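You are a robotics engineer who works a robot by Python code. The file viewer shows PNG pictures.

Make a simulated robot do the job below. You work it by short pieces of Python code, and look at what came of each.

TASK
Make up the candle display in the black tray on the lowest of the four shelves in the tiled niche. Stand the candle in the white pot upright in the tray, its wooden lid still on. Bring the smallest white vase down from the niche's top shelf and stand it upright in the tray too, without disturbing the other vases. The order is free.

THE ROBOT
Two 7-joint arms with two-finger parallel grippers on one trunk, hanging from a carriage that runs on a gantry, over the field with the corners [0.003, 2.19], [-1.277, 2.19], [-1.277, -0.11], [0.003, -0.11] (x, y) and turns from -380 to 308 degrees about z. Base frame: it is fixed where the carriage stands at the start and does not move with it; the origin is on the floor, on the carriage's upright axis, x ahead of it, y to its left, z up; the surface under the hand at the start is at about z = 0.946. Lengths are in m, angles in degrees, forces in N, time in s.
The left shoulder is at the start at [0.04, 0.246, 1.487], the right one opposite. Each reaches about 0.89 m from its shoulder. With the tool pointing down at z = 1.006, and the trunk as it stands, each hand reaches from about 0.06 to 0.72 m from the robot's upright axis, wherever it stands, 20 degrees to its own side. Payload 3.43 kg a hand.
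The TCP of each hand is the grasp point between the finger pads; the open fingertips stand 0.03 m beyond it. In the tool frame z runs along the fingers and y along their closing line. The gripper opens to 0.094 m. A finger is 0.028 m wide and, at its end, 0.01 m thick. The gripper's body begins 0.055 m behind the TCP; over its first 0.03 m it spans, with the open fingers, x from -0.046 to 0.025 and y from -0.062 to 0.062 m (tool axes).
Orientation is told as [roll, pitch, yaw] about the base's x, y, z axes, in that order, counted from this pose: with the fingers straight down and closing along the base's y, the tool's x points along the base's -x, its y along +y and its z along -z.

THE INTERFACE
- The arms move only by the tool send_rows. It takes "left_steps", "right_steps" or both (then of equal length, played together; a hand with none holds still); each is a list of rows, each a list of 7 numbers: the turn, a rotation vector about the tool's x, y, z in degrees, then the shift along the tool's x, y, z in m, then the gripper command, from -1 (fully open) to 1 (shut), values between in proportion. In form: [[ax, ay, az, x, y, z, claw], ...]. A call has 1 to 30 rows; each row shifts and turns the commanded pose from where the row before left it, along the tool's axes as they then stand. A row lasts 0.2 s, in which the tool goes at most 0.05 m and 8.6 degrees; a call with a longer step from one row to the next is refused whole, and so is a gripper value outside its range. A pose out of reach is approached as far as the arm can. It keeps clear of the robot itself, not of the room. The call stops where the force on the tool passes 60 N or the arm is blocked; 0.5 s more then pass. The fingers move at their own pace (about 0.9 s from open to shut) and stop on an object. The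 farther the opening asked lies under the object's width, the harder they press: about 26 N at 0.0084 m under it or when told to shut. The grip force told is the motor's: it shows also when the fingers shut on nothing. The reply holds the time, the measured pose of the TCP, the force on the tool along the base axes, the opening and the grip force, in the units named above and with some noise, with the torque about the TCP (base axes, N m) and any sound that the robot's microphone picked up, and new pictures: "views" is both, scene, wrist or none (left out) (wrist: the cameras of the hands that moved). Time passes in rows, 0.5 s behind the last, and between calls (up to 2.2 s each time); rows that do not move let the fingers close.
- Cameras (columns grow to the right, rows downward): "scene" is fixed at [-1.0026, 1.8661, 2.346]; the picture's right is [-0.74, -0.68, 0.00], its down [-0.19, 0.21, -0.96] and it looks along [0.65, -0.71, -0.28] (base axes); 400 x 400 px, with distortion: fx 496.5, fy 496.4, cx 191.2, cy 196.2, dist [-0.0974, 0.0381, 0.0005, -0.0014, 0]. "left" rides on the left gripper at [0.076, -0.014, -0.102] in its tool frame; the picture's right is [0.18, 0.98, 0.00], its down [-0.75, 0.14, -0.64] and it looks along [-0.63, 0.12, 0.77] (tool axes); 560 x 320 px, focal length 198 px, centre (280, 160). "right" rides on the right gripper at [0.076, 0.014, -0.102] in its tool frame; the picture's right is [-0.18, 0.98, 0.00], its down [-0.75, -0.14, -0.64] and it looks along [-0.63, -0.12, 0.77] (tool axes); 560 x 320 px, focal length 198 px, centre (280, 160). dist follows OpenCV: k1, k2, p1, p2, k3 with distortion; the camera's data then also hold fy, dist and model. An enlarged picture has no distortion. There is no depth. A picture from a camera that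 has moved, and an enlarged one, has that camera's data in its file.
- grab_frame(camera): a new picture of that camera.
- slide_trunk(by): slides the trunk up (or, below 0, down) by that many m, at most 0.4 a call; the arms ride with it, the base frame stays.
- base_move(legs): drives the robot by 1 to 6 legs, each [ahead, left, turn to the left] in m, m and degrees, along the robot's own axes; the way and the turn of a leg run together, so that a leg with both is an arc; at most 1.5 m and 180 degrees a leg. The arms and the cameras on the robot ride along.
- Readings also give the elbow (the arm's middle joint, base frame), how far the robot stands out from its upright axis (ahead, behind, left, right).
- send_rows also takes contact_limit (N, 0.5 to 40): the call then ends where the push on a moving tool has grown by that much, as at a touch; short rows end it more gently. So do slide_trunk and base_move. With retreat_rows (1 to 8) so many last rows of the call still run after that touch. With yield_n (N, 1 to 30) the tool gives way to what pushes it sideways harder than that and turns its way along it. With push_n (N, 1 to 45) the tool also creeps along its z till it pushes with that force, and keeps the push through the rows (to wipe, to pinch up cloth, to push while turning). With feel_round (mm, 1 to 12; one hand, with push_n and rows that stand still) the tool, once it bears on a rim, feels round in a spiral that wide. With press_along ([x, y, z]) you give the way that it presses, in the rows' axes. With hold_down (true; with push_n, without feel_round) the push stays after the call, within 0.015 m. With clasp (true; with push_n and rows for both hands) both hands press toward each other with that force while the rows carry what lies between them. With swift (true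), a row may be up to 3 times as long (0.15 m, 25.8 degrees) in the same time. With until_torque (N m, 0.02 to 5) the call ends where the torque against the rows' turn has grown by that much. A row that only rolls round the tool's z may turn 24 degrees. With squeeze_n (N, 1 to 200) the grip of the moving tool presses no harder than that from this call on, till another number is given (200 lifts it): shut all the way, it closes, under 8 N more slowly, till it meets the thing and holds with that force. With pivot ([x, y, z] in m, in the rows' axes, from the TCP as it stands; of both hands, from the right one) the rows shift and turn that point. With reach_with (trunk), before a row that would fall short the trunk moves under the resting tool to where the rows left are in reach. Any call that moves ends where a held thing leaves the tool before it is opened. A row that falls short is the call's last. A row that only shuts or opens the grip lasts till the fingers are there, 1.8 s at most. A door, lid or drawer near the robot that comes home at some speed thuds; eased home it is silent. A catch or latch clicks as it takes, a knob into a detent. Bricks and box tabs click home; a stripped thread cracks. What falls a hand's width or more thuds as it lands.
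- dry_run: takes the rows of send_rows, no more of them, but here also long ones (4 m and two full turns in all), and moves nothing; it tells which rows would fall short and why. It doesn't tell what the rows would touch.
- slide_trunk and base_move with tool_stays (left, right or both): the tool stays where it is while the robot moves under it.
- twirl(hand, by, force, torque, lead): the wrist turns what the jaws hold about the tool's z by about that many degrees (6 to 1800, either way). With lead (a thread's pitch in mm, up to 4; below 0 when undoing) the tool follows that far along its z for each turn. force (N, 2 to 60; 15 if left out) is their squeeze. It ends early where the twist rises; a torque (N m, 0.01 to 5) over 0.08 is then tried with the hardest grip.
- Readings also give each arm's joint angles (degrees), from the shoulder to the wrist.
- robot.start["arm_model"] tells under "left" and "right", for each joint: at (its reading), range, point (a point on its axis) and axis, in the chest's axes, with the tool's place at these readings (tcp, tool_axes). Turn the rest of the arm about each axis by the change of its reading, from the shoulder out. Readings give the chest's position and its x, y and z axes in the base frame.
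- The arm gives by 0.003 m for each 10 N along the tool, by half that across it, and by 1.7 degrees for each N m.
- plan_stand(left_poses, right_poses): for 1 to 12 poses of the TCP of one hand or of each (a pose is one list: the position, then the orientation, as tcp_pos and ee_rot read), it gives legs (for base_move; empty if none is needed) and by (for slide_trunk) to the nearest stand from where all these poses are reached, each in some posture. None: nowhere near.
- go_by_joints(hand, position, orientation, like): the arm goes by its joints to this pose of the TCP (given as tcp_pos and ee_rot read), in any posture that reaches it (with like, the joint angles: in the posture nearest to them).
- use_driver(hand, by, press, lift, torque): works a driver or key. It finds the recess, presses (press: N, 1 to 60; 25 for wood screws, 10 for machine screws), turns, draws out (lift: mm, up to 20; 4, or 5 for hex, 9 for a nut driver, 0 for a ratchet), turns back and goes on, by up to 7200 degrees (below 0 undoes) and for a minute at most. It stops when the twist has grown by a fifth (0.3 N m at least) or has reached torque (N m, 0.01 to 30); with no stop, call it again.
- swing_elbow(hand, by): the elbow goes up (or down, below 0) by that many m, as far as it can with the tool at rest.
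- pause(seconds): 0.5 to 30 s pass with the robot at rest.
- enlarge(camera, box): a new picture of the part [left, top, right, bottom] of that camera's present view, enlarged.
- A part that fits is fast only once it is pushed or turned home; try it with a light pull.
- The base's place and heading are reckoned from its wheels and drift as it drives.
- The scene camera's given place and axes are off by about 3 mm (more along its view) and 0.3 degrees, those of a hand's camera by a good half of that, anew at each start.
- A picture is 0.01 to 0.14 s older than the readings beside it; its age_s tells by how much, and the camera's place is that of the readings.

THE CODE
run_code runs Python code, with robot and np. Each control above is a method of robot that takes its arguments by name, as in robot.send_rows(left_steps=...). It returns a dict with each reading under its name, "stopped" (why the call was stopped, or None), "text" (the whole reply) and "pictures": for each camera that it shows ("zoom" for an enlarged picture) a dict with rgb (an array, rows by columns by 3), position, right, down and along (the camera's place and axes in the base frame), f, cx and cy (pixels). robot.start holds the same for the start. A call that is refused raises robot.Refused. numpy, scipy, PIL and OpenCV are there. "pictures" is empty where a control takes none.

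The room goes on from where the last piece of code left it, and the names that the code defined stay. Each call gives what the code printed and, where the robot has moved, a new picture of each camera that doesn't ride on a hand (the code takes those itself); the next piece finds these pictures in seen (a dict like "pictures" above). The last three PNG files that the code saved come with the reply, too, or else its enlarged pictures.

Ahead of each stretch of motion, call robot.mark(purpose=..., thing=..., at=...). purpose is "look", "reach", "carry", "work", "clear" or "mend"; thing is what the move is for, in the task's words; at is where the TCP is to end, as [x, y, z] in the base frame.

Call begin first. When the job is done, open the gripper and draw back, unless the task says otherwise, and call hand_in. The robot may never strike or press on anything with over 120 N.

Request:
begin()

```text
The code runs in /workdir/runs/start0.
clock: 0.0
left_tcp_pos: [0.4862, 0.2876, 1.0002]
left_ee_rot: [0.0, 0.1, -0.1]
left_contact_force: [-0.2, 0.1, 0.1]
left_ft_torque: [0.04, -0.01, 0.02]
left_gripper_width: 0.0938
left_grasp_force: 0.0
left_joint angles: [9.6, 0.2, 6.9, 90.4, -5.6, -100.0, -1.3]
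left_elbow: [0.1265, 0.251, 1.1581]
right_tcp_pos: [0.4595, -0.0581, 0.9998]
right_ee_rot: [-0.1, 0.0, 0.0]
right_contact_force: [-0.5, -0.1, 0.7]
right_ft_torque: [0.02, 0.01, 0.01]
right_gripper_width: 0.094
right_grasp_force: 0.0
right_joint angles: [11.2, -3.7, -26.9, 87.8, 10.4, -99.6, 16.8]
right_elbow: [0.1307, -0.21, 1.1641]
trunk travel left (down, up): [-0.64, 0.141]
robot x, y, heading: [-0.0015, -0.0029, -0.4]
stands out: [0.532, 0.094, 0.349, 0.308]
chest position: [0.0006, 0.0015, 1.4867]
chest axes: [[1.0, 0.0, 0.0], [0.0, 1.0, 0.0], [0.0, 0.0, 1.0]]
at 0 s; pictures: scene
```

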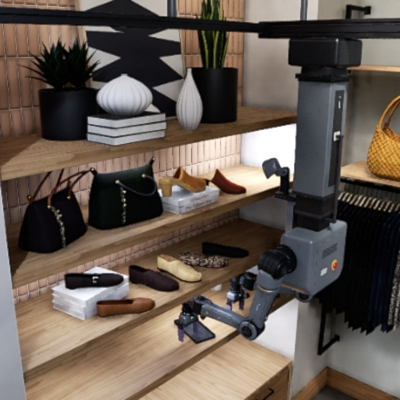

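```python
from PIL import Image
print(robot.start.keys())
print(robot.start['arm_model'])
def save(p,name,scale=1):
    im=Image.fromarray(p['rgb'])
    if scale!=1: im=im.resize((int(im.width*scale),int(im.height*scale)),Image.LANCZOS)
    im.save(name)
S=robot.grab_frame(camera='scene')['pictures']['scene']
L=robot.grab_frame(camera='left')['pictures']['left']
R=robot.grab_frame(camera='right')['pictures']['right']
for p in (S,L,R): print({k:v for k,v in p.items() if k!='rgb'})
save(S,'s.png',2.5);save(L,'l.png',2);save(R,'r.png',2)
```

```text
dict_keys(['stopped', 'text', 'clock', 'left_tcp_pos', 'left_ee_rot', 'left_contact_force', 'left_ft_torque', 'left_gripper_width', 'left_grasp_force', 'left_joint angles', 'left_elbow', 'right_tcp_pos', 'right_ee_rot', 'right_contact_force', 'right_ft_torque', 'right_gripper_width', 'right_grasp_force', 'right_joint angles', 'right_elbow', 'trunk travel left (down, up)', 'robot x, y, heading', 'stands out', 'chest position', 'chest axes', 'pictures', 'arm_model'])
{'left': {'at': [9.61, 0.19, 6.94, 90.38, -5.61, -99.99, -1.35], 'range': [[-66.0, 170.0], [-23.0, 147.0], [-147.0, 147.0], [2.0, 144.0], [-84.0, 84.0], [-115.0, 115.0], [-172.0, 172.0]], 'point': [[0.04, 0.1732, 0.0], [0.04, 0.2462, 0.0], [0.057, 0.2465, -0.1002], [0.1272, 0.2511, -0.3288], [0.4093, 0.2854, -0.3107], [0.4862, 0.2872, -0.2972], [0.4862, 0.2872, -0.3522]], 'axis': [[0.0, -1.0, 0.0], [0.986, 0.0, 0.167], [-0.167, -0.0033, 0.986], [0.1197, -0.9927, 0.017], [-0.1735, -0.0041, 0.9848], [0.0236, -0.9997, 0.0], [0.0, 0.0, 1.0]], 'slides': [False, False, False, False, False, False, False], 'tcp': [0.4862, 0.2872, -0.4872], 'tool_axes': [[-1.0, -0.0001, 0.0], [-0.0001, 1.0, 0.0], [0.0, 0.0, -1.0]]}, 'right': {'at': [11.15, -3.74, -26.91, 87.77, 10.4, -99.56,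 16.81], 'range': [[-66.0, 170.0], [-23.0, 147.0], [-147.0, 147.0], [2.0, 144.0], [-84.0, 84.0], [-115.0, 115.0], [-172.0, 172.0]], 'point': [[0.04, -0.1732, 0.0], [0.04, -0.2462, 0.0], [0.0596, -0.2395, -0.0995], [0.1326, -0.2099, -0.3254], [0.3855, -0.08, -0.31], [0.4593, -0.0577, -0.2971], [0.4593, -0.0577, -0.3521]], 'axis': [[0.0, -1.0, 0.0], [-0.9811, 0.0, -0.1934], [0.193, 0.0653, -0.979], [0.4552, -0.8898, 0.0304], [0.159, 0.0476, -0.9861], [0.2896, -0.9572, 0.0004], [0.0001, -0.0004, -1.0]], 'slides': [False, False, False, False, False, False, False], 'tcp': [0.4593, -0.0578, -0.4871], 'tool_axes': [[-1.0, -0.0003, -0.0001], [-0.0003, 1.0, -0.0004], [0.0001, -0.0004, -1.0]]}}
{'position': array([-1.0026,  1.8661,  2.346 ]), 'right': array([-0.7358, -0.6772,  0.    ]), 'down': array([-0.1888,  0.2051, -0.9604]), 'along': array([ 0.6503, -0.7067, -0.2787]), 'f': 496.5, 'cx': 191.2, 'cy': 196.2, 'fy': 496.4, 'dist': array([-0.0974,  0.0381,  0.0005, -0.0014,  0.    ]), 'model': 'radial', 'age_s': 0.1}
{'position': array([0.4102, 0.2732, 1.1029]), 'right': array([-1.845e-01,  9.828e-01,  8.000e-04]), 'down': array([0.7544, 0.1411, 0.641 ]), 'along': array([ 0.6299,  0.1189, -0.7675]), 'f': 198.3, 'cx': 280.0, 'cy': 160.0, 'age_s': 0.099}
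{'position': array([ 0.3838, -0.0442,  1.1023]), 'right': array([ 1.832e-01,  9.831e-01, -3.000e-04]), 'down': array([ 0.7538, -0.1403,  0.6419]), 'along': array([ 0.631 , -0.1178, -0.7668]), 'f': 198.3, 'cx': 280.0, 'cy': 160.0, 'age_s': 0.09}
at 0 s; pictures: s.png, l.png, r.png
```

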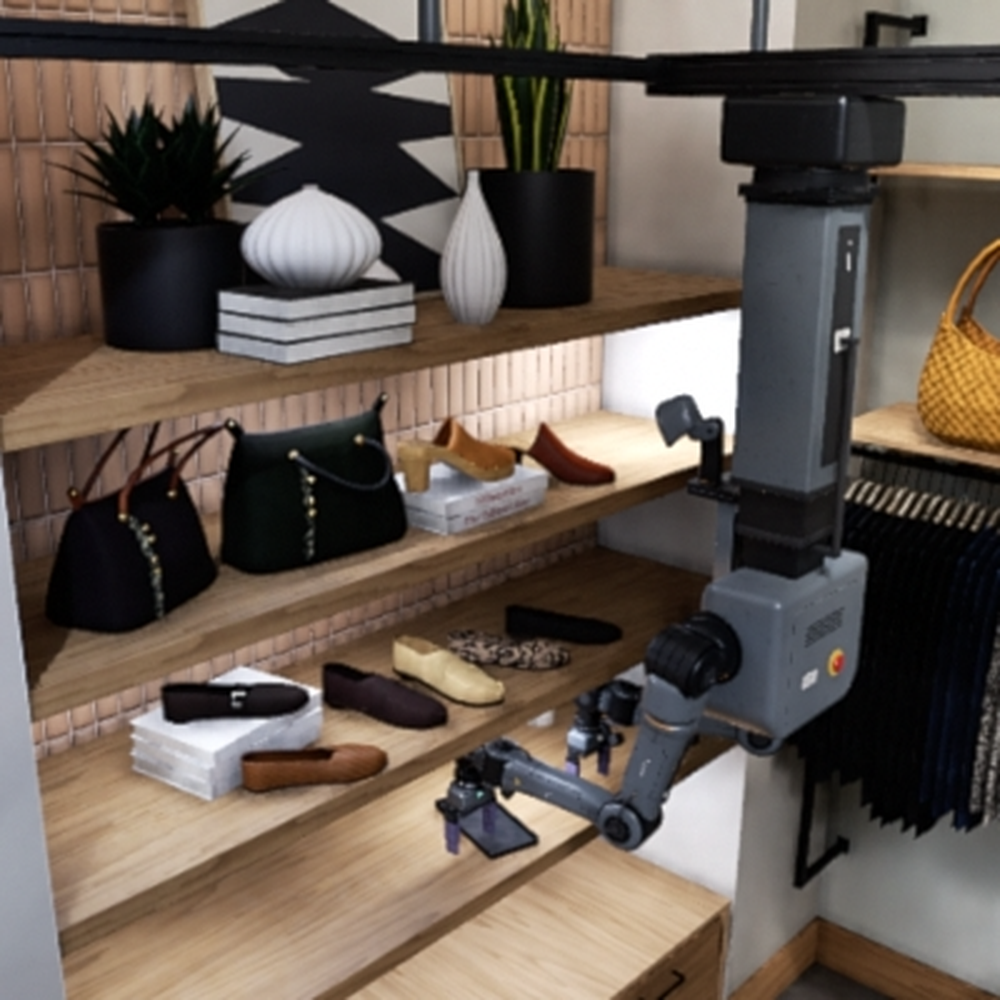

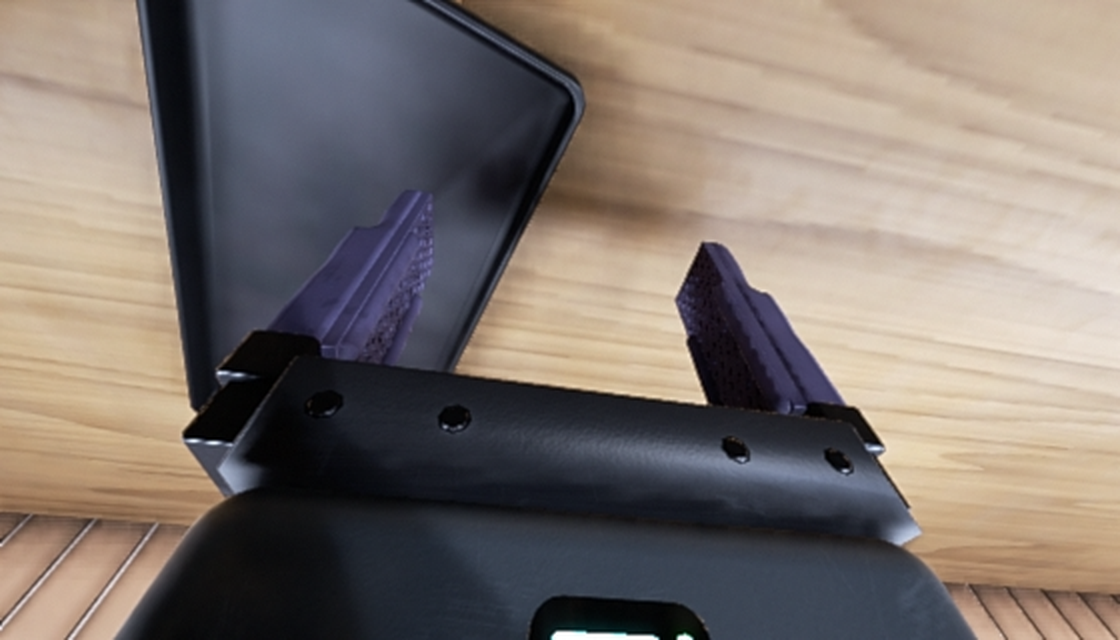

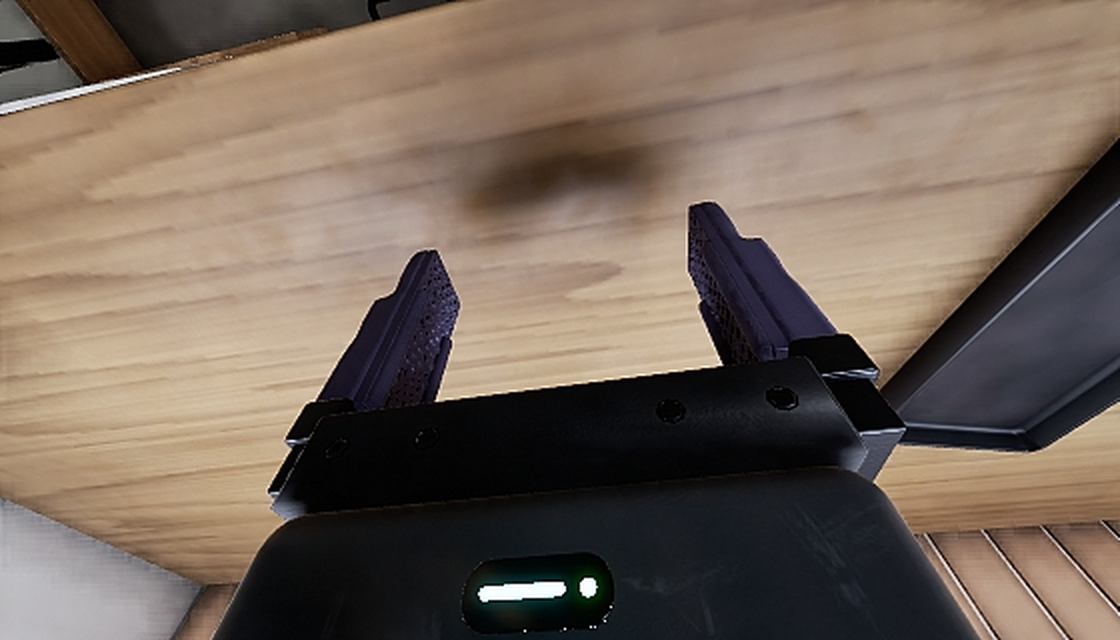

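```python
def zoom(cam,box,name=None):
    r=robot.enlarge(camera=cam,box=box)
    p=r['pictures']['zoom']
    print(p['rgb'].shape,{k:v for k,v in p.items() if k!='rgb'})
    if name: save(p,name,max(1,900/max(p['rgb'].shape[:2])))
    return p
Z1=zoom('scene',[80,40,220,180],'z1.png')
Z2=zoom('scene',[165,255,275,365],'z2.png')
Z3=zoom('scene',[190,260,250,320],'z3.png')
```

```text
(400, 400, 3) {'position': array([-1.0026,  1.8661,  2.346 ]), 'right': array([-0.7358, -0.6772,  0.    ]), 'down': array([-0.1888,  0.2051, -0.9604]), 'along': array([ 0.6503, -0.7067, -0.2787]), 'f': 1395.6, 'cx': 317.2, 'cy': 445.4, 'age_s': 0.1}
(400, 400, 3) {'position': array([-1.0026,  1.8661,  2.346 ]), 'right': array([-0.7358, -0.6772,  0.    ]), 'down': array([-0.1888,  0.2051, -0.9604]), 'along': array([ 0.6503, -0.7067, -0.2787]), 'f': 1768.4, 'cx': 95.4, 'cy': -209.8, 'age_s': 0.1}
(400, 400, 3) {'position': array([-1.0026,  1.8661,  2.346 ]), 'right': array([-0.7358, -0.6772,  0.    ]), 'down': array([-0.1888,  0.2051, -0.9604]), 'along': array([ 0.6503, -0.7067, -0.2787]), 'f': 3267.1, 'cx': 8.9, 'cy': -420.8, 'age_s': 0.1}
at 0 s; pictures: z1.png, z2.png, z3.png
```

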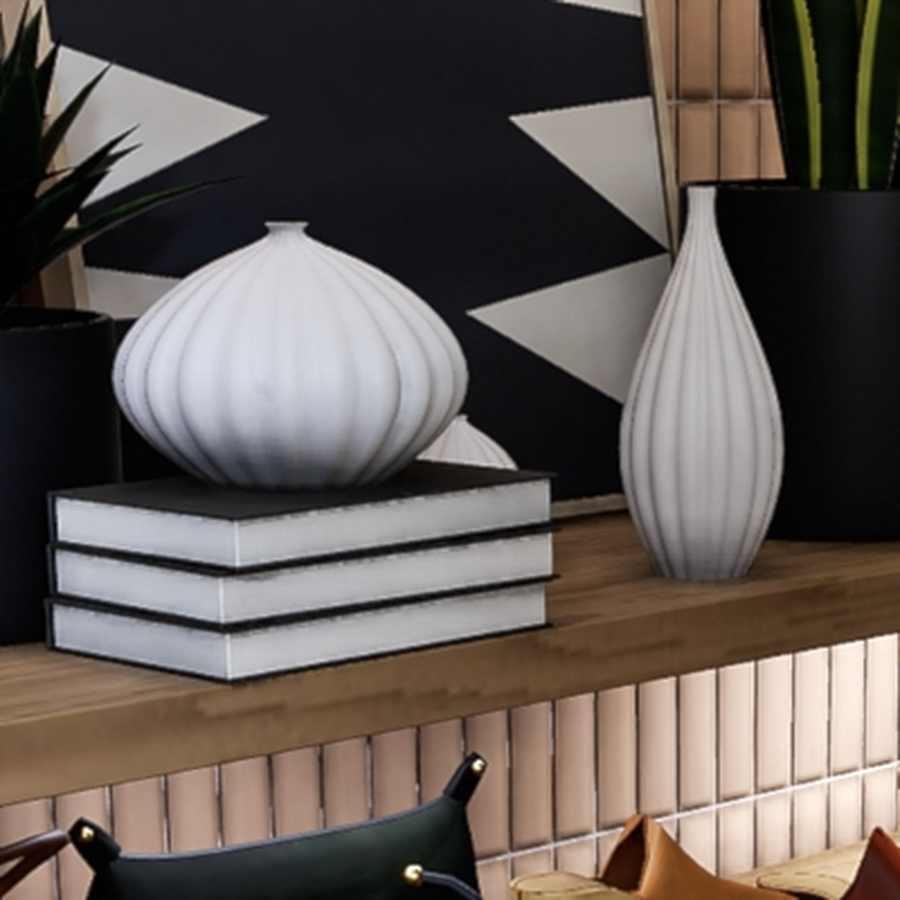

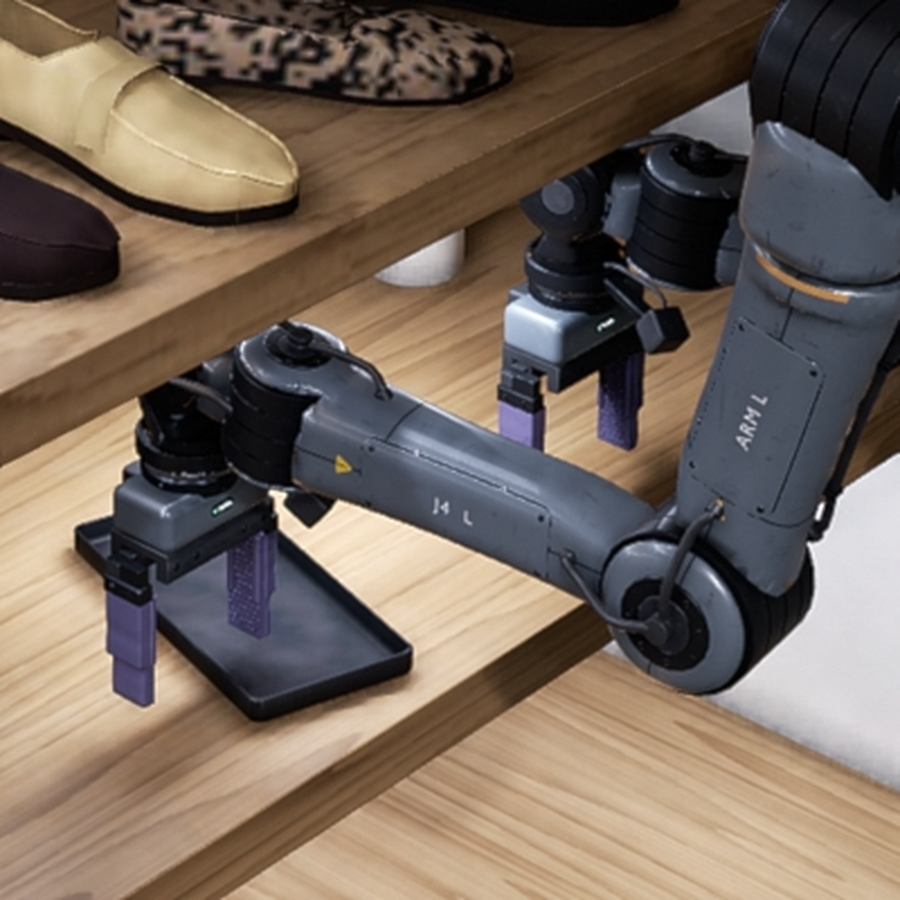

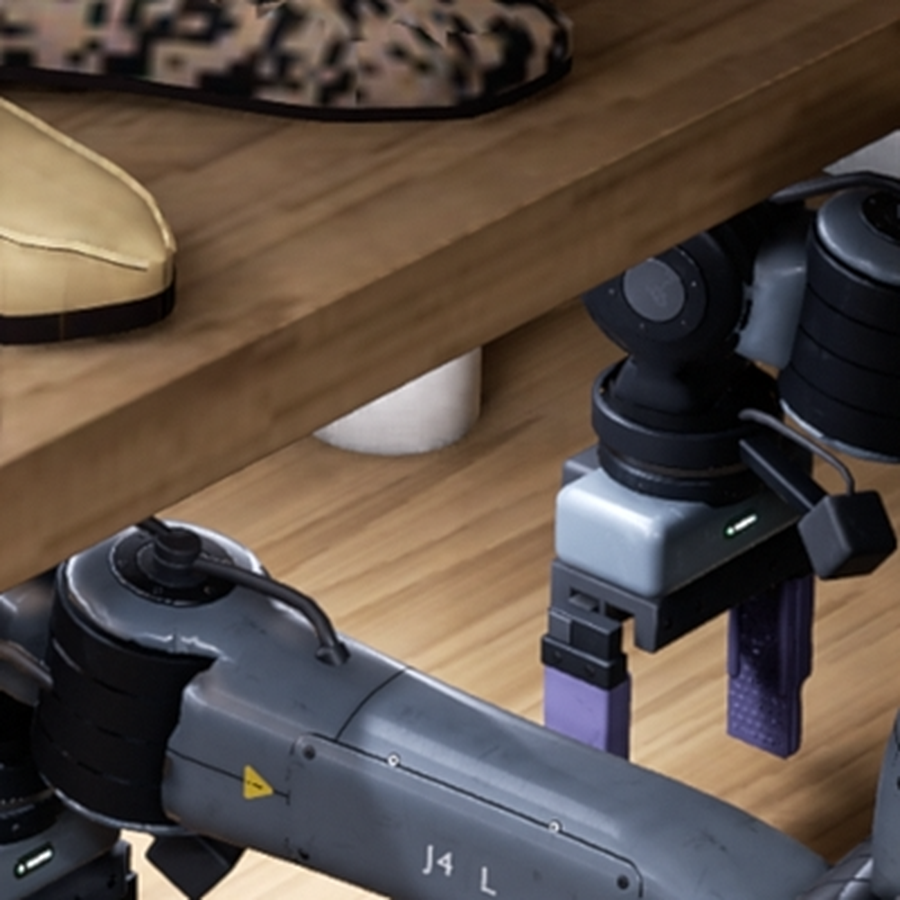

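```python
import cv2
np.set_printoptions(precision=4,suppress=True)
def ray(p,u,v):
    if 'dist' in p and p['dist'] is not None:
        K=np.array([[p['f'],0,p['cx']],[0,p.get('fy',p['f']),p['cy']],[0,0,1]])
        x,y=cv2.undistortPoints(np.array([[[u,v]]],float),K,np.array(p['dist']))[0,0]
    else:
        x=(u-p['cx'])/p['f'];y=(v-p['cy'])/p['f']
    d=p['along']+x*p['right']+y*p['down']
    return np.array(p['position']),d/np.linalg.norm(d)
def hit(p,u,v,ax,val):
    o,d=ray(p,u,v); return o+d*(val-o[ax])/d[ax]
def proj(p,X):
    d=np.array(X)-p['position'];x=d@p['right']/(d@p['along']);y=d@p['down']/(d@p['along'])
    if 'dist' in p:
        k1,k2,p1,p2,k3=p['dist'];r2=x*x+y*y;k=1+k1*r2+k2*r2*r2
        x,y=x*k+2*p1*x*y+p2*(r2+2*x*x),y*k+p1*(r2+2*y*y)+2*p2*x*y
    return np.array([p['cx']+p['f']*x,p['cy']+p['f']*y])
def tri(*rays):
    A=np.zeros((3,3));b=np.zeros(3)
    for o,d in rays:
        M=np.eye(3)-np.outer(d,d);A+=M;b+=M@o
    X=np.linalg.solve(A,b)
    return X,[np.linalg.norm(np.cross(X-o,d)) for o,d in rays]
s=2.25
print('tray corners z2')
for uv in [(255,700),(411,648),(77,530)]: print(hit(Z2,uv[0]/s,uv[1]/s,2,0.962))
print('tray bottom',hit(Z2,258/s,721/s,2,0.946),hit(Z2,411/s,672/s,2,0.946))
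print('tri',tri(ray(Z2,255/s,702/s),ray(L,580/2,88/2)))
print('L',[hit(L,u/2,v/2,2,0.962) for u,v in [(580,88),(445,0),(455,370),(140,0),(190,405)]])
print('R',[hit(R,u/2,v/2,2,0.962) for u,v in [(1035,450),(900,440),(1120,395),(1120,140),(885,390)]])
print('shelf edge',[hit(Z2,u/s,v/s,2,0.946) for u,v in [(120,900),(560,620)]],[hit(R,u/2,v/2,2,0.946) for u,v in [(0,115),(450,2)]])
print('back wall',[hit(R,u/2,v/2,2,0.946) for u,v in [(920,533),(1120,521),(205,585),(0,497)]],[hit(L,u/2,v/2,2,0.946) for u,v in [(0,513),(180,524),(950,583),(1120,594)]])
print('pot',[hit(Z3,u/s,v/s,2,0.946) for u,v in [(395,455),(481,415),(315,432)]])
```

```text
tray corners z2
[0.4445 0.2565 0.962 ]
[0.4111 0.146  0.962 ]
[0.6676 0.1869 0.962 ]
tray bottom [0.4443 0.2539 0.946 ] [0.4097 0.1474 0.946 ]
tri (array([0.4269, 0.2806, 0.9804]), [np.float64(0.00307062502182648), np.float64(0.0030706250218263233)])
L [array([0.4323, 0.2838, 0.962 ]), array([0.4184, 0.2425, 0.962 ]), array([0.5689, 0.2479, 0.962 ]), array([0.4339, 0.1597, 0.962 ]), array([0.6254, 0.1017, 0.962 ])]
R [array([0.6604, 0.2112, 0.962 ]), array([0.6327, 0.123 , 0.962 ]), array([0.608, 0.226, 0.962]), array([0.4564, 0.1326, 0.962 ]), array([0.58  , 0.0981, 0.962 ])]
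shelf edge [array([0.3809, 0.4432, 0.946 ]), array([0.3776, 0.0352, 0.946 ])] [array([ 0.3813, -0.2482,  0.946 ]), array([ 0.3808, -0.0781,  0.946 ])]
back wall [array([0.8287, 0.2146, 0.946 ]), array([0.8336, 0.38  , 0.946 ]), array([ 0.8332, -0.5495,  0.946 ]), array([ 0.6146, -0.5551,  0.946 ])] [array([ 0.8422, -0.1391,  0.946 ]), array([0.8376, 0.0048, 0.946 ]), array([0.8459, 0.8146, 0.946 ]), array([0.8421, 1.0511, 0.946 ])]
pot [array([ 0.7458, -0.2623,  0.946 ]), array([ 0.7425, -0.3144,  0.946 ]), array([ 0.7834, -0.2557,  0.946 ])]
at 0 s; pictures: none, as the robot has not moved
```

```python
for X in [(0.4722,0.3446,0.970),(0.5002,0.3446,0.970),(0.4722,0.2406,0.970),(0.5002,0.2406,0.970),(0.4455,-0.1051,0.970),(0.4735,-0.1051,0.970)]:
    print(X,proj(Z2,X)*s,proj(Z3,X)*s)
Z4=zoom('scene',[165,295,225,355],'z1.png')
Z5=zoom('scene',[130,85,190,145],'z2.png')
Z6=zoom('scene',[200,80,400,280],'z3.png')
```

```text
(0.4722, 0.3446, 0.97) [124.4704 730.9496] [-146.5808 1275.7289]
(0.5002, 0.3446, 0.97) [ 91.4932 713.3229] [-207.5059 1243.1638]
(0.4722, 0.2406, 0.97) [239.6142 661.3922] [  66.1461 1147.2222]
(0.5002, 0.2406, 0.97) [206.7673 644.7864] [   5.4618 1116.5433]
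(0.4455, -0.1051, 0.97) [608.9697 470.3545] [748.5264 794.2822]
(0.4735, -0.1051, 0.97) [576.3892 456.3971] [688.3342 768.496 ]
(400, 400, 3) {'position': array([-1.0026,  1.8661,  2.346 ]), 'right': array([-0.7358, -0.6772,  0.    ]), 'down': array([-0.1888,  0.2051, -0.9604]), 'along': array([ 0.6503, -0.7067, -0.2787]), 'f': 3243.7, 'cx': 174.5, 'cy': -648.1, 'age_s': 0.1}
(400, 400, 3) {'position': array([-1.0026,  1.8661,  2.346 ]), 'right': array([-0.7358, -0.6772,  0.    ]), 'down': array([-0.1888,  0.2051, -0.9604]), 'along': array([ 0.6503, -0.7067, -0.2787]), 'f': 3271.8, 'cx': 406.5, 'cy': 737.6, 'age_s': 0.1}
(400, 400, 3) {'position': array([-1.0026,  1.8661,  2.346 ]), 'right': array([-0.7358, -0.6772,  0.    ]), 'down': array([-0.1888,  0.2051, -0.9604]), 'along': array([ 0.6503, -0.7067, -0.2787]), 'f': 968.7, 'cx': -17.4, 'cy': 232.6, 'age_s': 0.1}
at 0 s; pictures: z1.png, z2.png, z3.png
```

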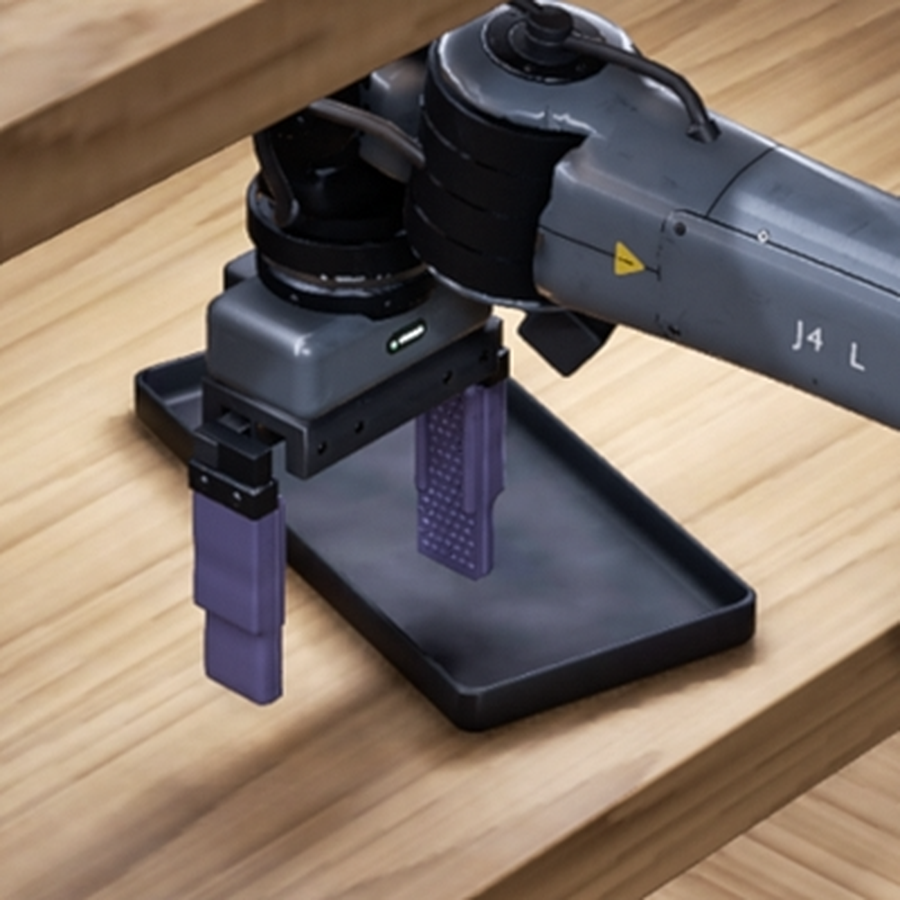

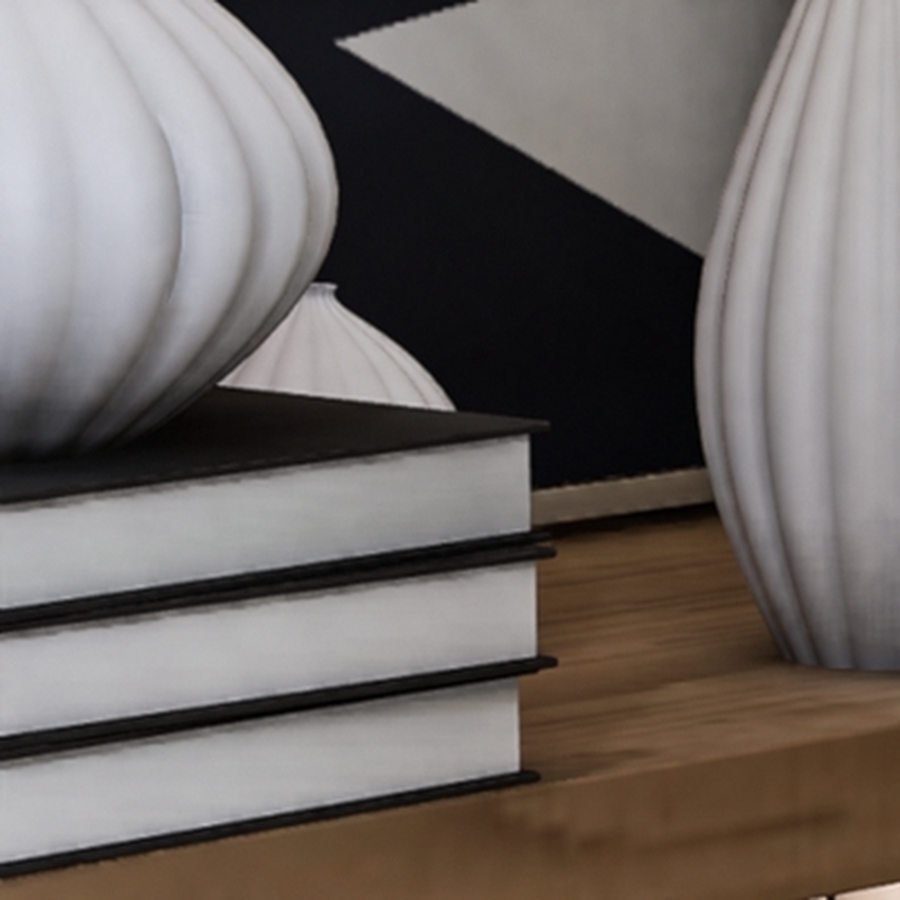

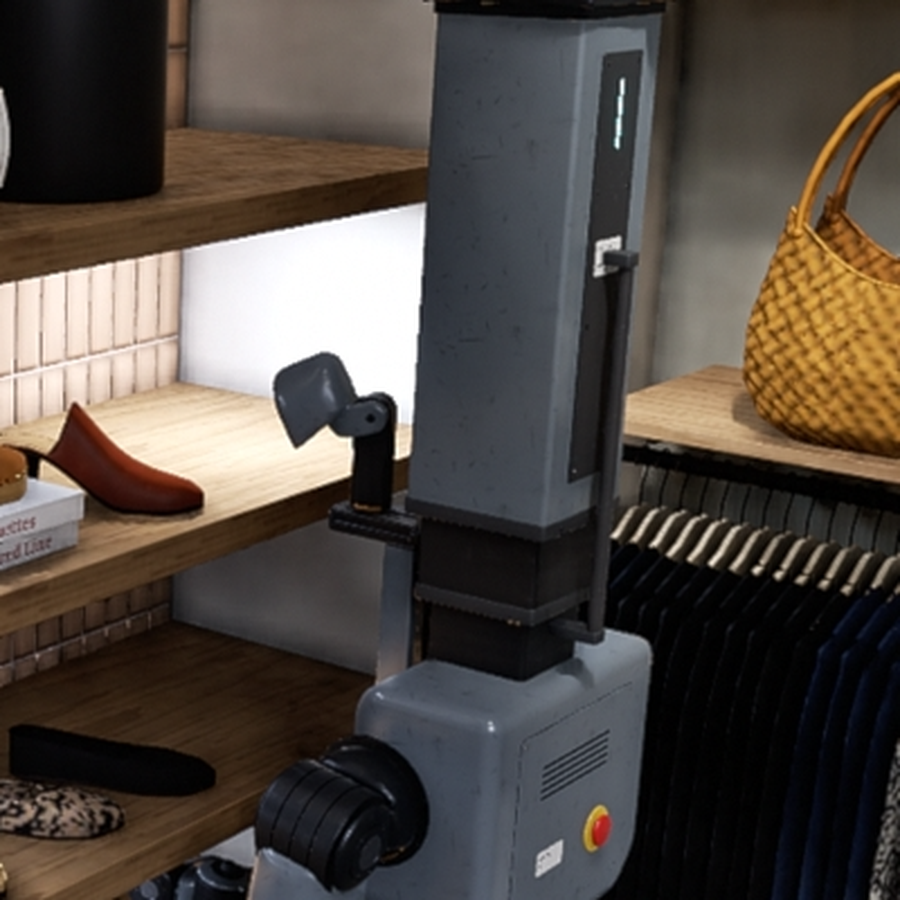

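```python
from scipy.spatial.transform import Rotation as Rot
from scipy.optimize import least_squares
obs=[(Z4,(0.4722,0.3446,0.970),(266,706)),(Z4,(0.5002,0.3446,0.970),(205,674)),(Z4,(0.4722,0.2406,0.970),(478,580)),(Z4,(0.5002,0.2406,0.970),(418,551)),(Z3,(0.4455,-0.1051,0.970),(787,758)),(Z3,(0.4735,-0.1051,0.970),(728,734))]
def corr(p,rv):
    M=Rot.from_rotvec(rv).as_matrix();q=dict(p)
    for k in('right','down','along'):q[k]=M@p[k]
    return q
def res(rv): return np.r_[np.concatenate([proj(corr(p,rv),X)*s-uv for p,X,uv in obs]),rv*300]
sol=least_squares(res,np.zeros(3));RV=sol.x;print(np.degrees(RV),sol.fun)
C=lambda p:corr(p,RV)
print('tray',[hit(C(Z4),u/s,v/s,2,0.946) for u,v in [(473,732),(755,638),(136,415)]])
print('tray rim',[hit(C(Z4),u/s,v/s,2,0.963) for u,v in [(470,694),(755,595),(136,375)]])
print('edge low',[hit(C(Z2),u/s,v/s,2,0.946) for u,v in [(120,900),(560,620)]],[hit(C(Z4),u/s,v/s,2,0.946) for u,v in [(470,900),(900,626)]])
print('pot',[hit(C(Z3),u/s,v/s,2,0.946) for u,v in [(395,455),(481,415),(315,432)]])
for xe in (0.38,):
  print('shelf2 top',[hit(C(Z3),u/s,v/s,0,xe) for u,v in [(0,468),(900,15)]],'bot',[hit(C(Z3),u/s,v/s,0,xe) for u,v in [(0,592),(900,130)]])
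  print('shelf3 top',[hit(C(Z6),u/s,v/s,0,xe) for u,v in [(0,598),(340,477)]],'bot',[hit(C(Z6),u/s,v/s,0,xe) for u,v in [(0,636),(320,520)]])
  print('shelf4 top',[hit(C(Z6),u/s,v/s,0,xe) for u,v in [(0,240),(425,168)]],'bot',[hit(C(Z6),u/s,v/s,0,xe) for u,v in [(0,282),(425,203)]])
  print('shelf4 top',[hit(C(Z1),u/s,v/s,0,xe) for u,v in [(0,728),(900,570)]],'bot',[hit(C(Z1),u/s,v/s,0,xe) for u,v in [(0,806),(900,632)]])
print('back corners',[hit(C(Z6),u/s,v/s,0,0.835) for u,v in [(187,128),(180,382),(172,620)]])
Z7=zoom('scene',[0,0,200,200],'z1.png')
Z8=zoom('scene',[200,200,400,400],'z2.png')
Z9=zoom('scene',[0,200,200,400],'z3.png')
```

```text
[0.1509 0.2688 0.4044] [-0.2641  0.9058  0.4692  0.3487 -0.9411  0.8436 -0.9983 -0.8501  1.3741
  0.3942  0.2848 -1.6494  0.7902  1.4073  2.1176]
tray [array([0.4368, 0.2809, 0.946 ]), array([0.4043, 0.173 , 0.946 ]), array([0.6613, 0.2161, 0.946 ])]
tray rim [array([0.4351, 0.2844, 0.963 ]), array([0.4043, 0.1734, 0.963 ]), array([0.6604, 0.2168, 0.963 ])]
edge low [array([0.3743, 0.4669, 0.946 ]), array([0.3728, 0.0633, 0.946 ])] [array([0.3734, 0.3517, 0.946 ]), array([0.3727, 0.1332, 0.946 ])]
pot [array([ 0.737 , -0.2256,  0.946 ]), array([ 0.734, -0.277,  0.946]), array([ 0.774 , -0.2186,  0.946 ])]
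shelf2 top [array([0.38  , 0.3911, 1.2993]), array([ 0.38  , -0.0662,  1.301 ])] bot [array([0.38  , 0.391 , 1.2574]), array([ 0.38  , -0.0689,  1.2565])]
shelf3 top [array([0.38  , 0.3257, 1.6561]), array([ 0.38  , -0.2808,  1.6613])] bot [array([0.38  , 0.3252, 1.6157]), array([ 0.38  , -0.2426,  1.6159])]
shelf4 top [array([0.38  , 0.3293, 2.0162]), array([ 0.38  , -0.4302,  2.0149])] bot [array([0.38  , 0.3289, 1.9757]), array([ 0.38  , -0.4351,  1.9726])]
shelf4 top [array([0.38  , 0.9341, 2.0152]), array([0.38  , 0.1953, 2.0173])] bot [array([0.38  , 0.9372, 1.9737]), array([0.38  , 0.1941, 1.974 ])]
back corners [array([ 0.835 , -0.5591,  2.018 ]), array([ 0.835 , -0.561 ,  1.6605]), array([ 0.835 , -0.5595,  1.3033])]
(400, 400, 3) {'position': array([-1.0026,  1.8661,  2.346 ]), 'right': array([-0.7358, -0.6772,  0.    ]), 'down': array([-0.1888,  0.2051, -0.9604]), 'along': array([ 0.6503, -0.7067, -0.2787]), 'f': 966.2, 'cx': 382.0, 'cy': 392.4, 'age_s': 0.1}
(400, 400, 3) {'position': array([-1.0026,  1.8661,  2.346 ]), 'right': array([-0.7358, -0.6772,  0.    ]), 'down': array([-0.1888,  0.2051, -0.9604]), 'along': array([ 0.6503, -0.7067, -0.2787]), 'f': 959.3, 'cx': -17.2, 'cy': -7.0, 'age_s': 0.1}
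(400, 400, 3) {'position': array([-1.0026,  1.8661,  2.346 ]), 'right': array([-0.7358, -0.6772,  0.    ]), 'down': array([-0.1888,  0.2051, -0.9604]), 'along': array([ 0.6503, -0.7067, -0.2787]), 'f': 965.8, 'cx': 381.9, 'cy': -7.4, 'age_s': 0.1}
at 0 s; pictures: z1.png, z2.png, z3.png
```

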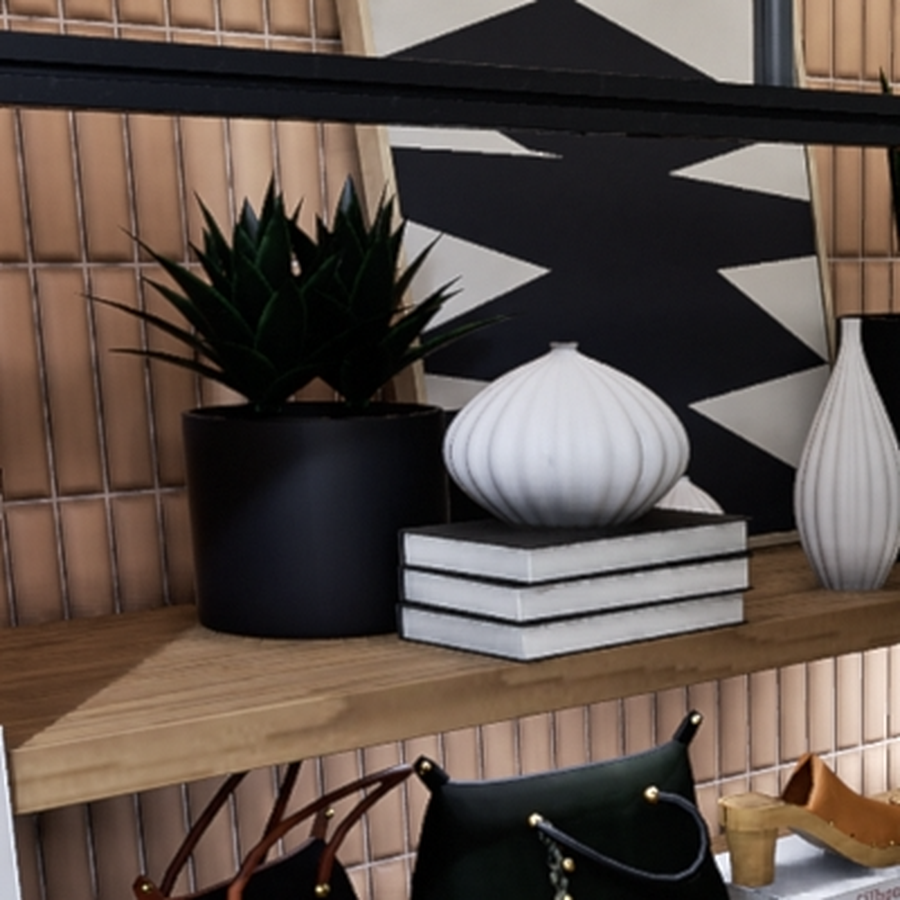

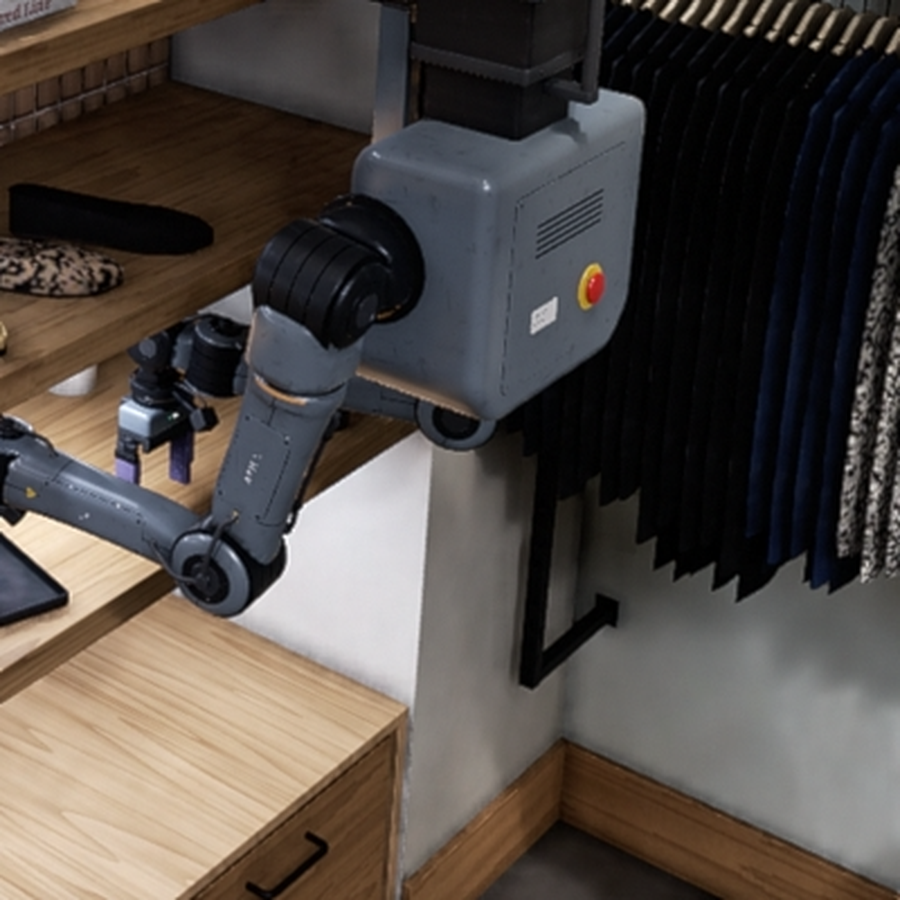

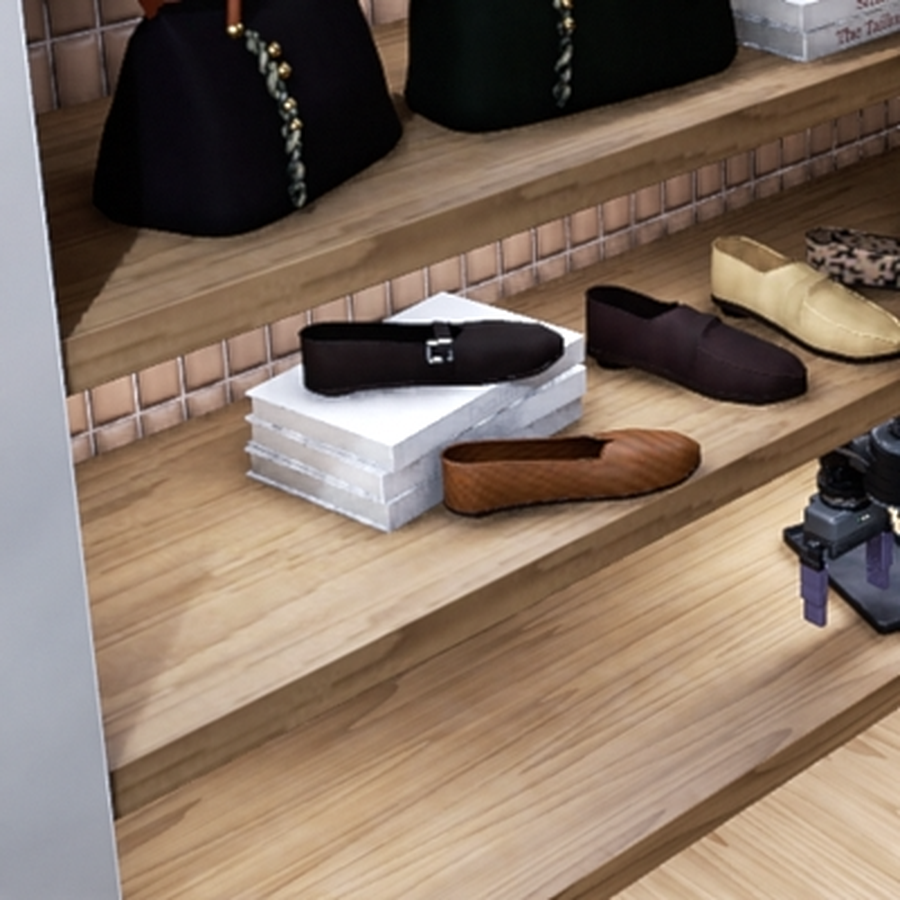

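```python
zt=2.017
c1=C(Z1);c5=C(Z5)
print('books bottom',[hit(c1,u/s,v/s,2,zt) for u,v in [(232,682),(552,626),(48,648)]])
b=hit(c1,552/s,626/s,2,zt)
print('books top',hit(c1,556/s,475/s,0,b[0]),hit(c1,236/s,519/s,0,hit(c1,232/s,682/s,2,zt)[0]))
t=hit(c1,700/s,574/s,2,zt);print('tall vase base',t, 'top',hit(c1,703/s,187/s,0,t[0]),'width',(785-620)/s/Z1['f']*((t-c1['position'])@c1['along']))
print('picture bottom',[hit(c1,u/s,v/s,2,zt) for u,v in [(555,520),(625,511)]])
print('pot R',hit(C(Z6),50/s,203/s,2,zt))
for x in (0.42,0.45,0.48,0.5,0.55,0.6,0.65):
    q=hit(c5,322/s,285/s,0,x);dd=(q-c5['position'])@c5['along'];print('small top',q,'half width at cut',(457-322)/s/Z5['f']*dd,'drop',(410-285)/s/Z5['f']*dd)
for x in (0.47,0.5,0.53):
    q=hit(c1,287/s,224/s,0,x);dd=(q-c5['position'])@c5['along'];print('big top',q,'width',(469-113)/s/Z1['f']*dd,'h',(485-224)/s/Z1['f']*dd)
print('cabinet',hit(C(Z8),408/s,708/s,1,-0.56),hit(C(Z8),430/s,440/s,1,-0.56))
print('rail',hit(C(S),260,30,0,0.0),hit(C(S),0,15,0,0.0))
```

```text
books bottom [array([0.3869, 0.774 , 2.017 ]), array([0.3906, 0.5197, 2.017 ]), array([0.5523, 0.7808, 2.017 ])]
books top [0.3906 0.5146 2.1097] [0.3869 0.7664 2.1078]
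tall vase base [0.4688 0.3025 2.017 ] top [0.4688 0.2998 2.2738] width 0.11308871689274114
picture bottom [array([0.7353, 0.1819, 2.017 ]), array([0.7328, 0.1079, 2.017 ])]
pot R [0.5032 0.1136 2.017 ]
small top [0.42   0.5655 2.1472] half width at cut 0.03482308444270728 drop 0.03224359670621044
small top [0.45  0.538 2.143] half width at cut 0.035557438817289885 drop 0.0329235544604536
small top [0.48   0.5106 2.1388] half width at cut 0.03629179319187249 drop 0.033603512214696755
small top [0.5    0.4923 2.136 ] half width at cut 0.03678136277492757 drop 0.0340568173841922
small top [0.55   0.4466 2.1291] half width at cut 0.03800528673256525 drop 0.03519008030793079
small top [0.6    0.4009 2.1221] half width at cut 0.039229210690202916 drop 0.036323343231669365
small top [0.65   0.3552 2.1151] half width at cut 0.04045313464784061 drop 0.03745660615540797
big top [0.47   0.654  2.2611] width 0.20828546154016955 h 0.15270366702804564
big top [0.5    0.6293 2.2594] width 0.21252868023241805 h 0.15581456612545255
big top [0.53   0.6046 2.2577] width 0.21677189892466647 h 0.1589254652228594
cabinet [ 0.3694 -0.56    0.4487] [ 0.3643 -0.56    0.8839]
rail [0.     0.4573 2.4143] [0.     1.363  2.4199]
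at 0 s; pictures: none, as the robot has not moved
```

```python
AM=robot.start['arm_model']
def fk(hand,q,chest=(0,0,1.4867),Rc=np.eye(3)):
    m=AM[hand];R_=np.eye(3);t=np.zeros(3);pts=[];axs=[]
    for i in range(7):
        p=np.array(m['point'][i]);a=np.array(m['axis'][i]);a=a/np.linalg.norm(a)
        pts.append(R_@p+t);axs.append(R_@a)
        Ri=Rot.from_rotvec(a*np.radians(q[i]-m['at'][i])).as_matrix()
        t=R_@(p-Ri@p)+t;R_=R_@Ri
    tcp=R_@np.array(m['tcp'])+t;T=R_@np.array(m['tool_axes']).T
    c=np.array(chest)
    return np.array(pts)@Rc.T+c,np.array(axs)@Rc.T,Rc@tcp+c,Rc@T
R0=np.diag([-1.,1,-1])
def ori(rpy): return Rot.from_euler('xyz',rpy,degrees=True).as_matrix()@R0
def rpy(T): return Rot.from_matrix(T@R0.T).as_euler('xyz',degrees=True)
print(ori([0,-50,0]))
from PIL import ImageDraw
im=Image.fromarray(Z2['rgb']).resize((1200,1200),Image.LANCZOS);d=ImageDraw.Draw(im)
for h in('left','right'):
    P,A,tcp,T=fk(h,AM[h]['at'])
    for p,a in zip(P,A):
        u=proj(C(Z2),p)*3;d.ellipse([u[0]-4,u[1]-4,u[0]+4,u[1]+4],fill='red')
        d.line([tuple(proj(C(Z2),p-a*0.05)*3),tuple(proj(C(Z2),p+a*0.05)*3)],fill='yellow')
    cam=tcp+T@np.array([0.076,-0.014 if h=='left' else 0.014,-0.102]);u=proj(C(Z2),cam)*3;d.ellipse([u[0]-4,u[1]-4,u[0]+4,u[1]+4],fill='cyan')
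    u=proj(C(Z2),tcp)*3;d.ellipse([u[0]-4,u[1]-4,u[0]+4,u[1]+4],fill='lime')
for z in(0.946,0.96):
  d.line([tuple(proj(C(Z2),(0.758+0.035*np.cos(a),-0.251+0.035*np.sin(a),z))*3) for a in np.linspace(0,6.3,40)],fill='lime')
im.save('z1.png')
def rows_to(p0,T0,p1,T1,n,claw,ease=False):
    rv=Rot.from_matrix(T0.T@T1).as_rotvec();rows=[];Tp=T0;pp=np.array(p0,float)
    for i in range(1,n+1):
        f=i/n
        if ease: f=0.5*f+0.5*(0.5-0.5*np.cos(np.pi*f))
        T=T0@Rot.from_rotvec(rv*f).as_matrix();p=np.array(p0)+(np.array(p1)-p0)*f
        rows.append([*map(float,np.degrees(Rot.from_matrix(Tp.T@T).as_rotvec())),*map(float,Tp.T@(p-pp)),claw]);Tp=T;pp=p
    return rows
st=robot.start
rr=rows_to(st['right_tcp_pos'],ori(st['right_ee_rot']),[0.758,-0.251,0.99],ori([0,-50,0]),10,-1)
r=robot.dry_run(right_steps=rr);print(r)
print(robot.plan_stand(left_poses=[[0.58,0.42,2.065,0,-60,0]]))
```

```text
[[-0.6428  0.      0.766 ]
 [ 0.      1.      0.    ]
 [-0.766   0.     -0.6428]]
{'stopped': None, 'text': 'every row is in reach', 'every row is in reach': '', 'pictures': {}}
{'stopped': None, 'text': 'legs: [[0.0, 0.15, 0.0], [0.0, 0.0, -15.0]]\nby: 0.1', 'legs': [[0.0, 0.15, 0.0], [0.0, 0.0, -15.0]], 'by': 0.1, 'pictures': {}}
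at 0 s; pictures: scene, z1.png
```

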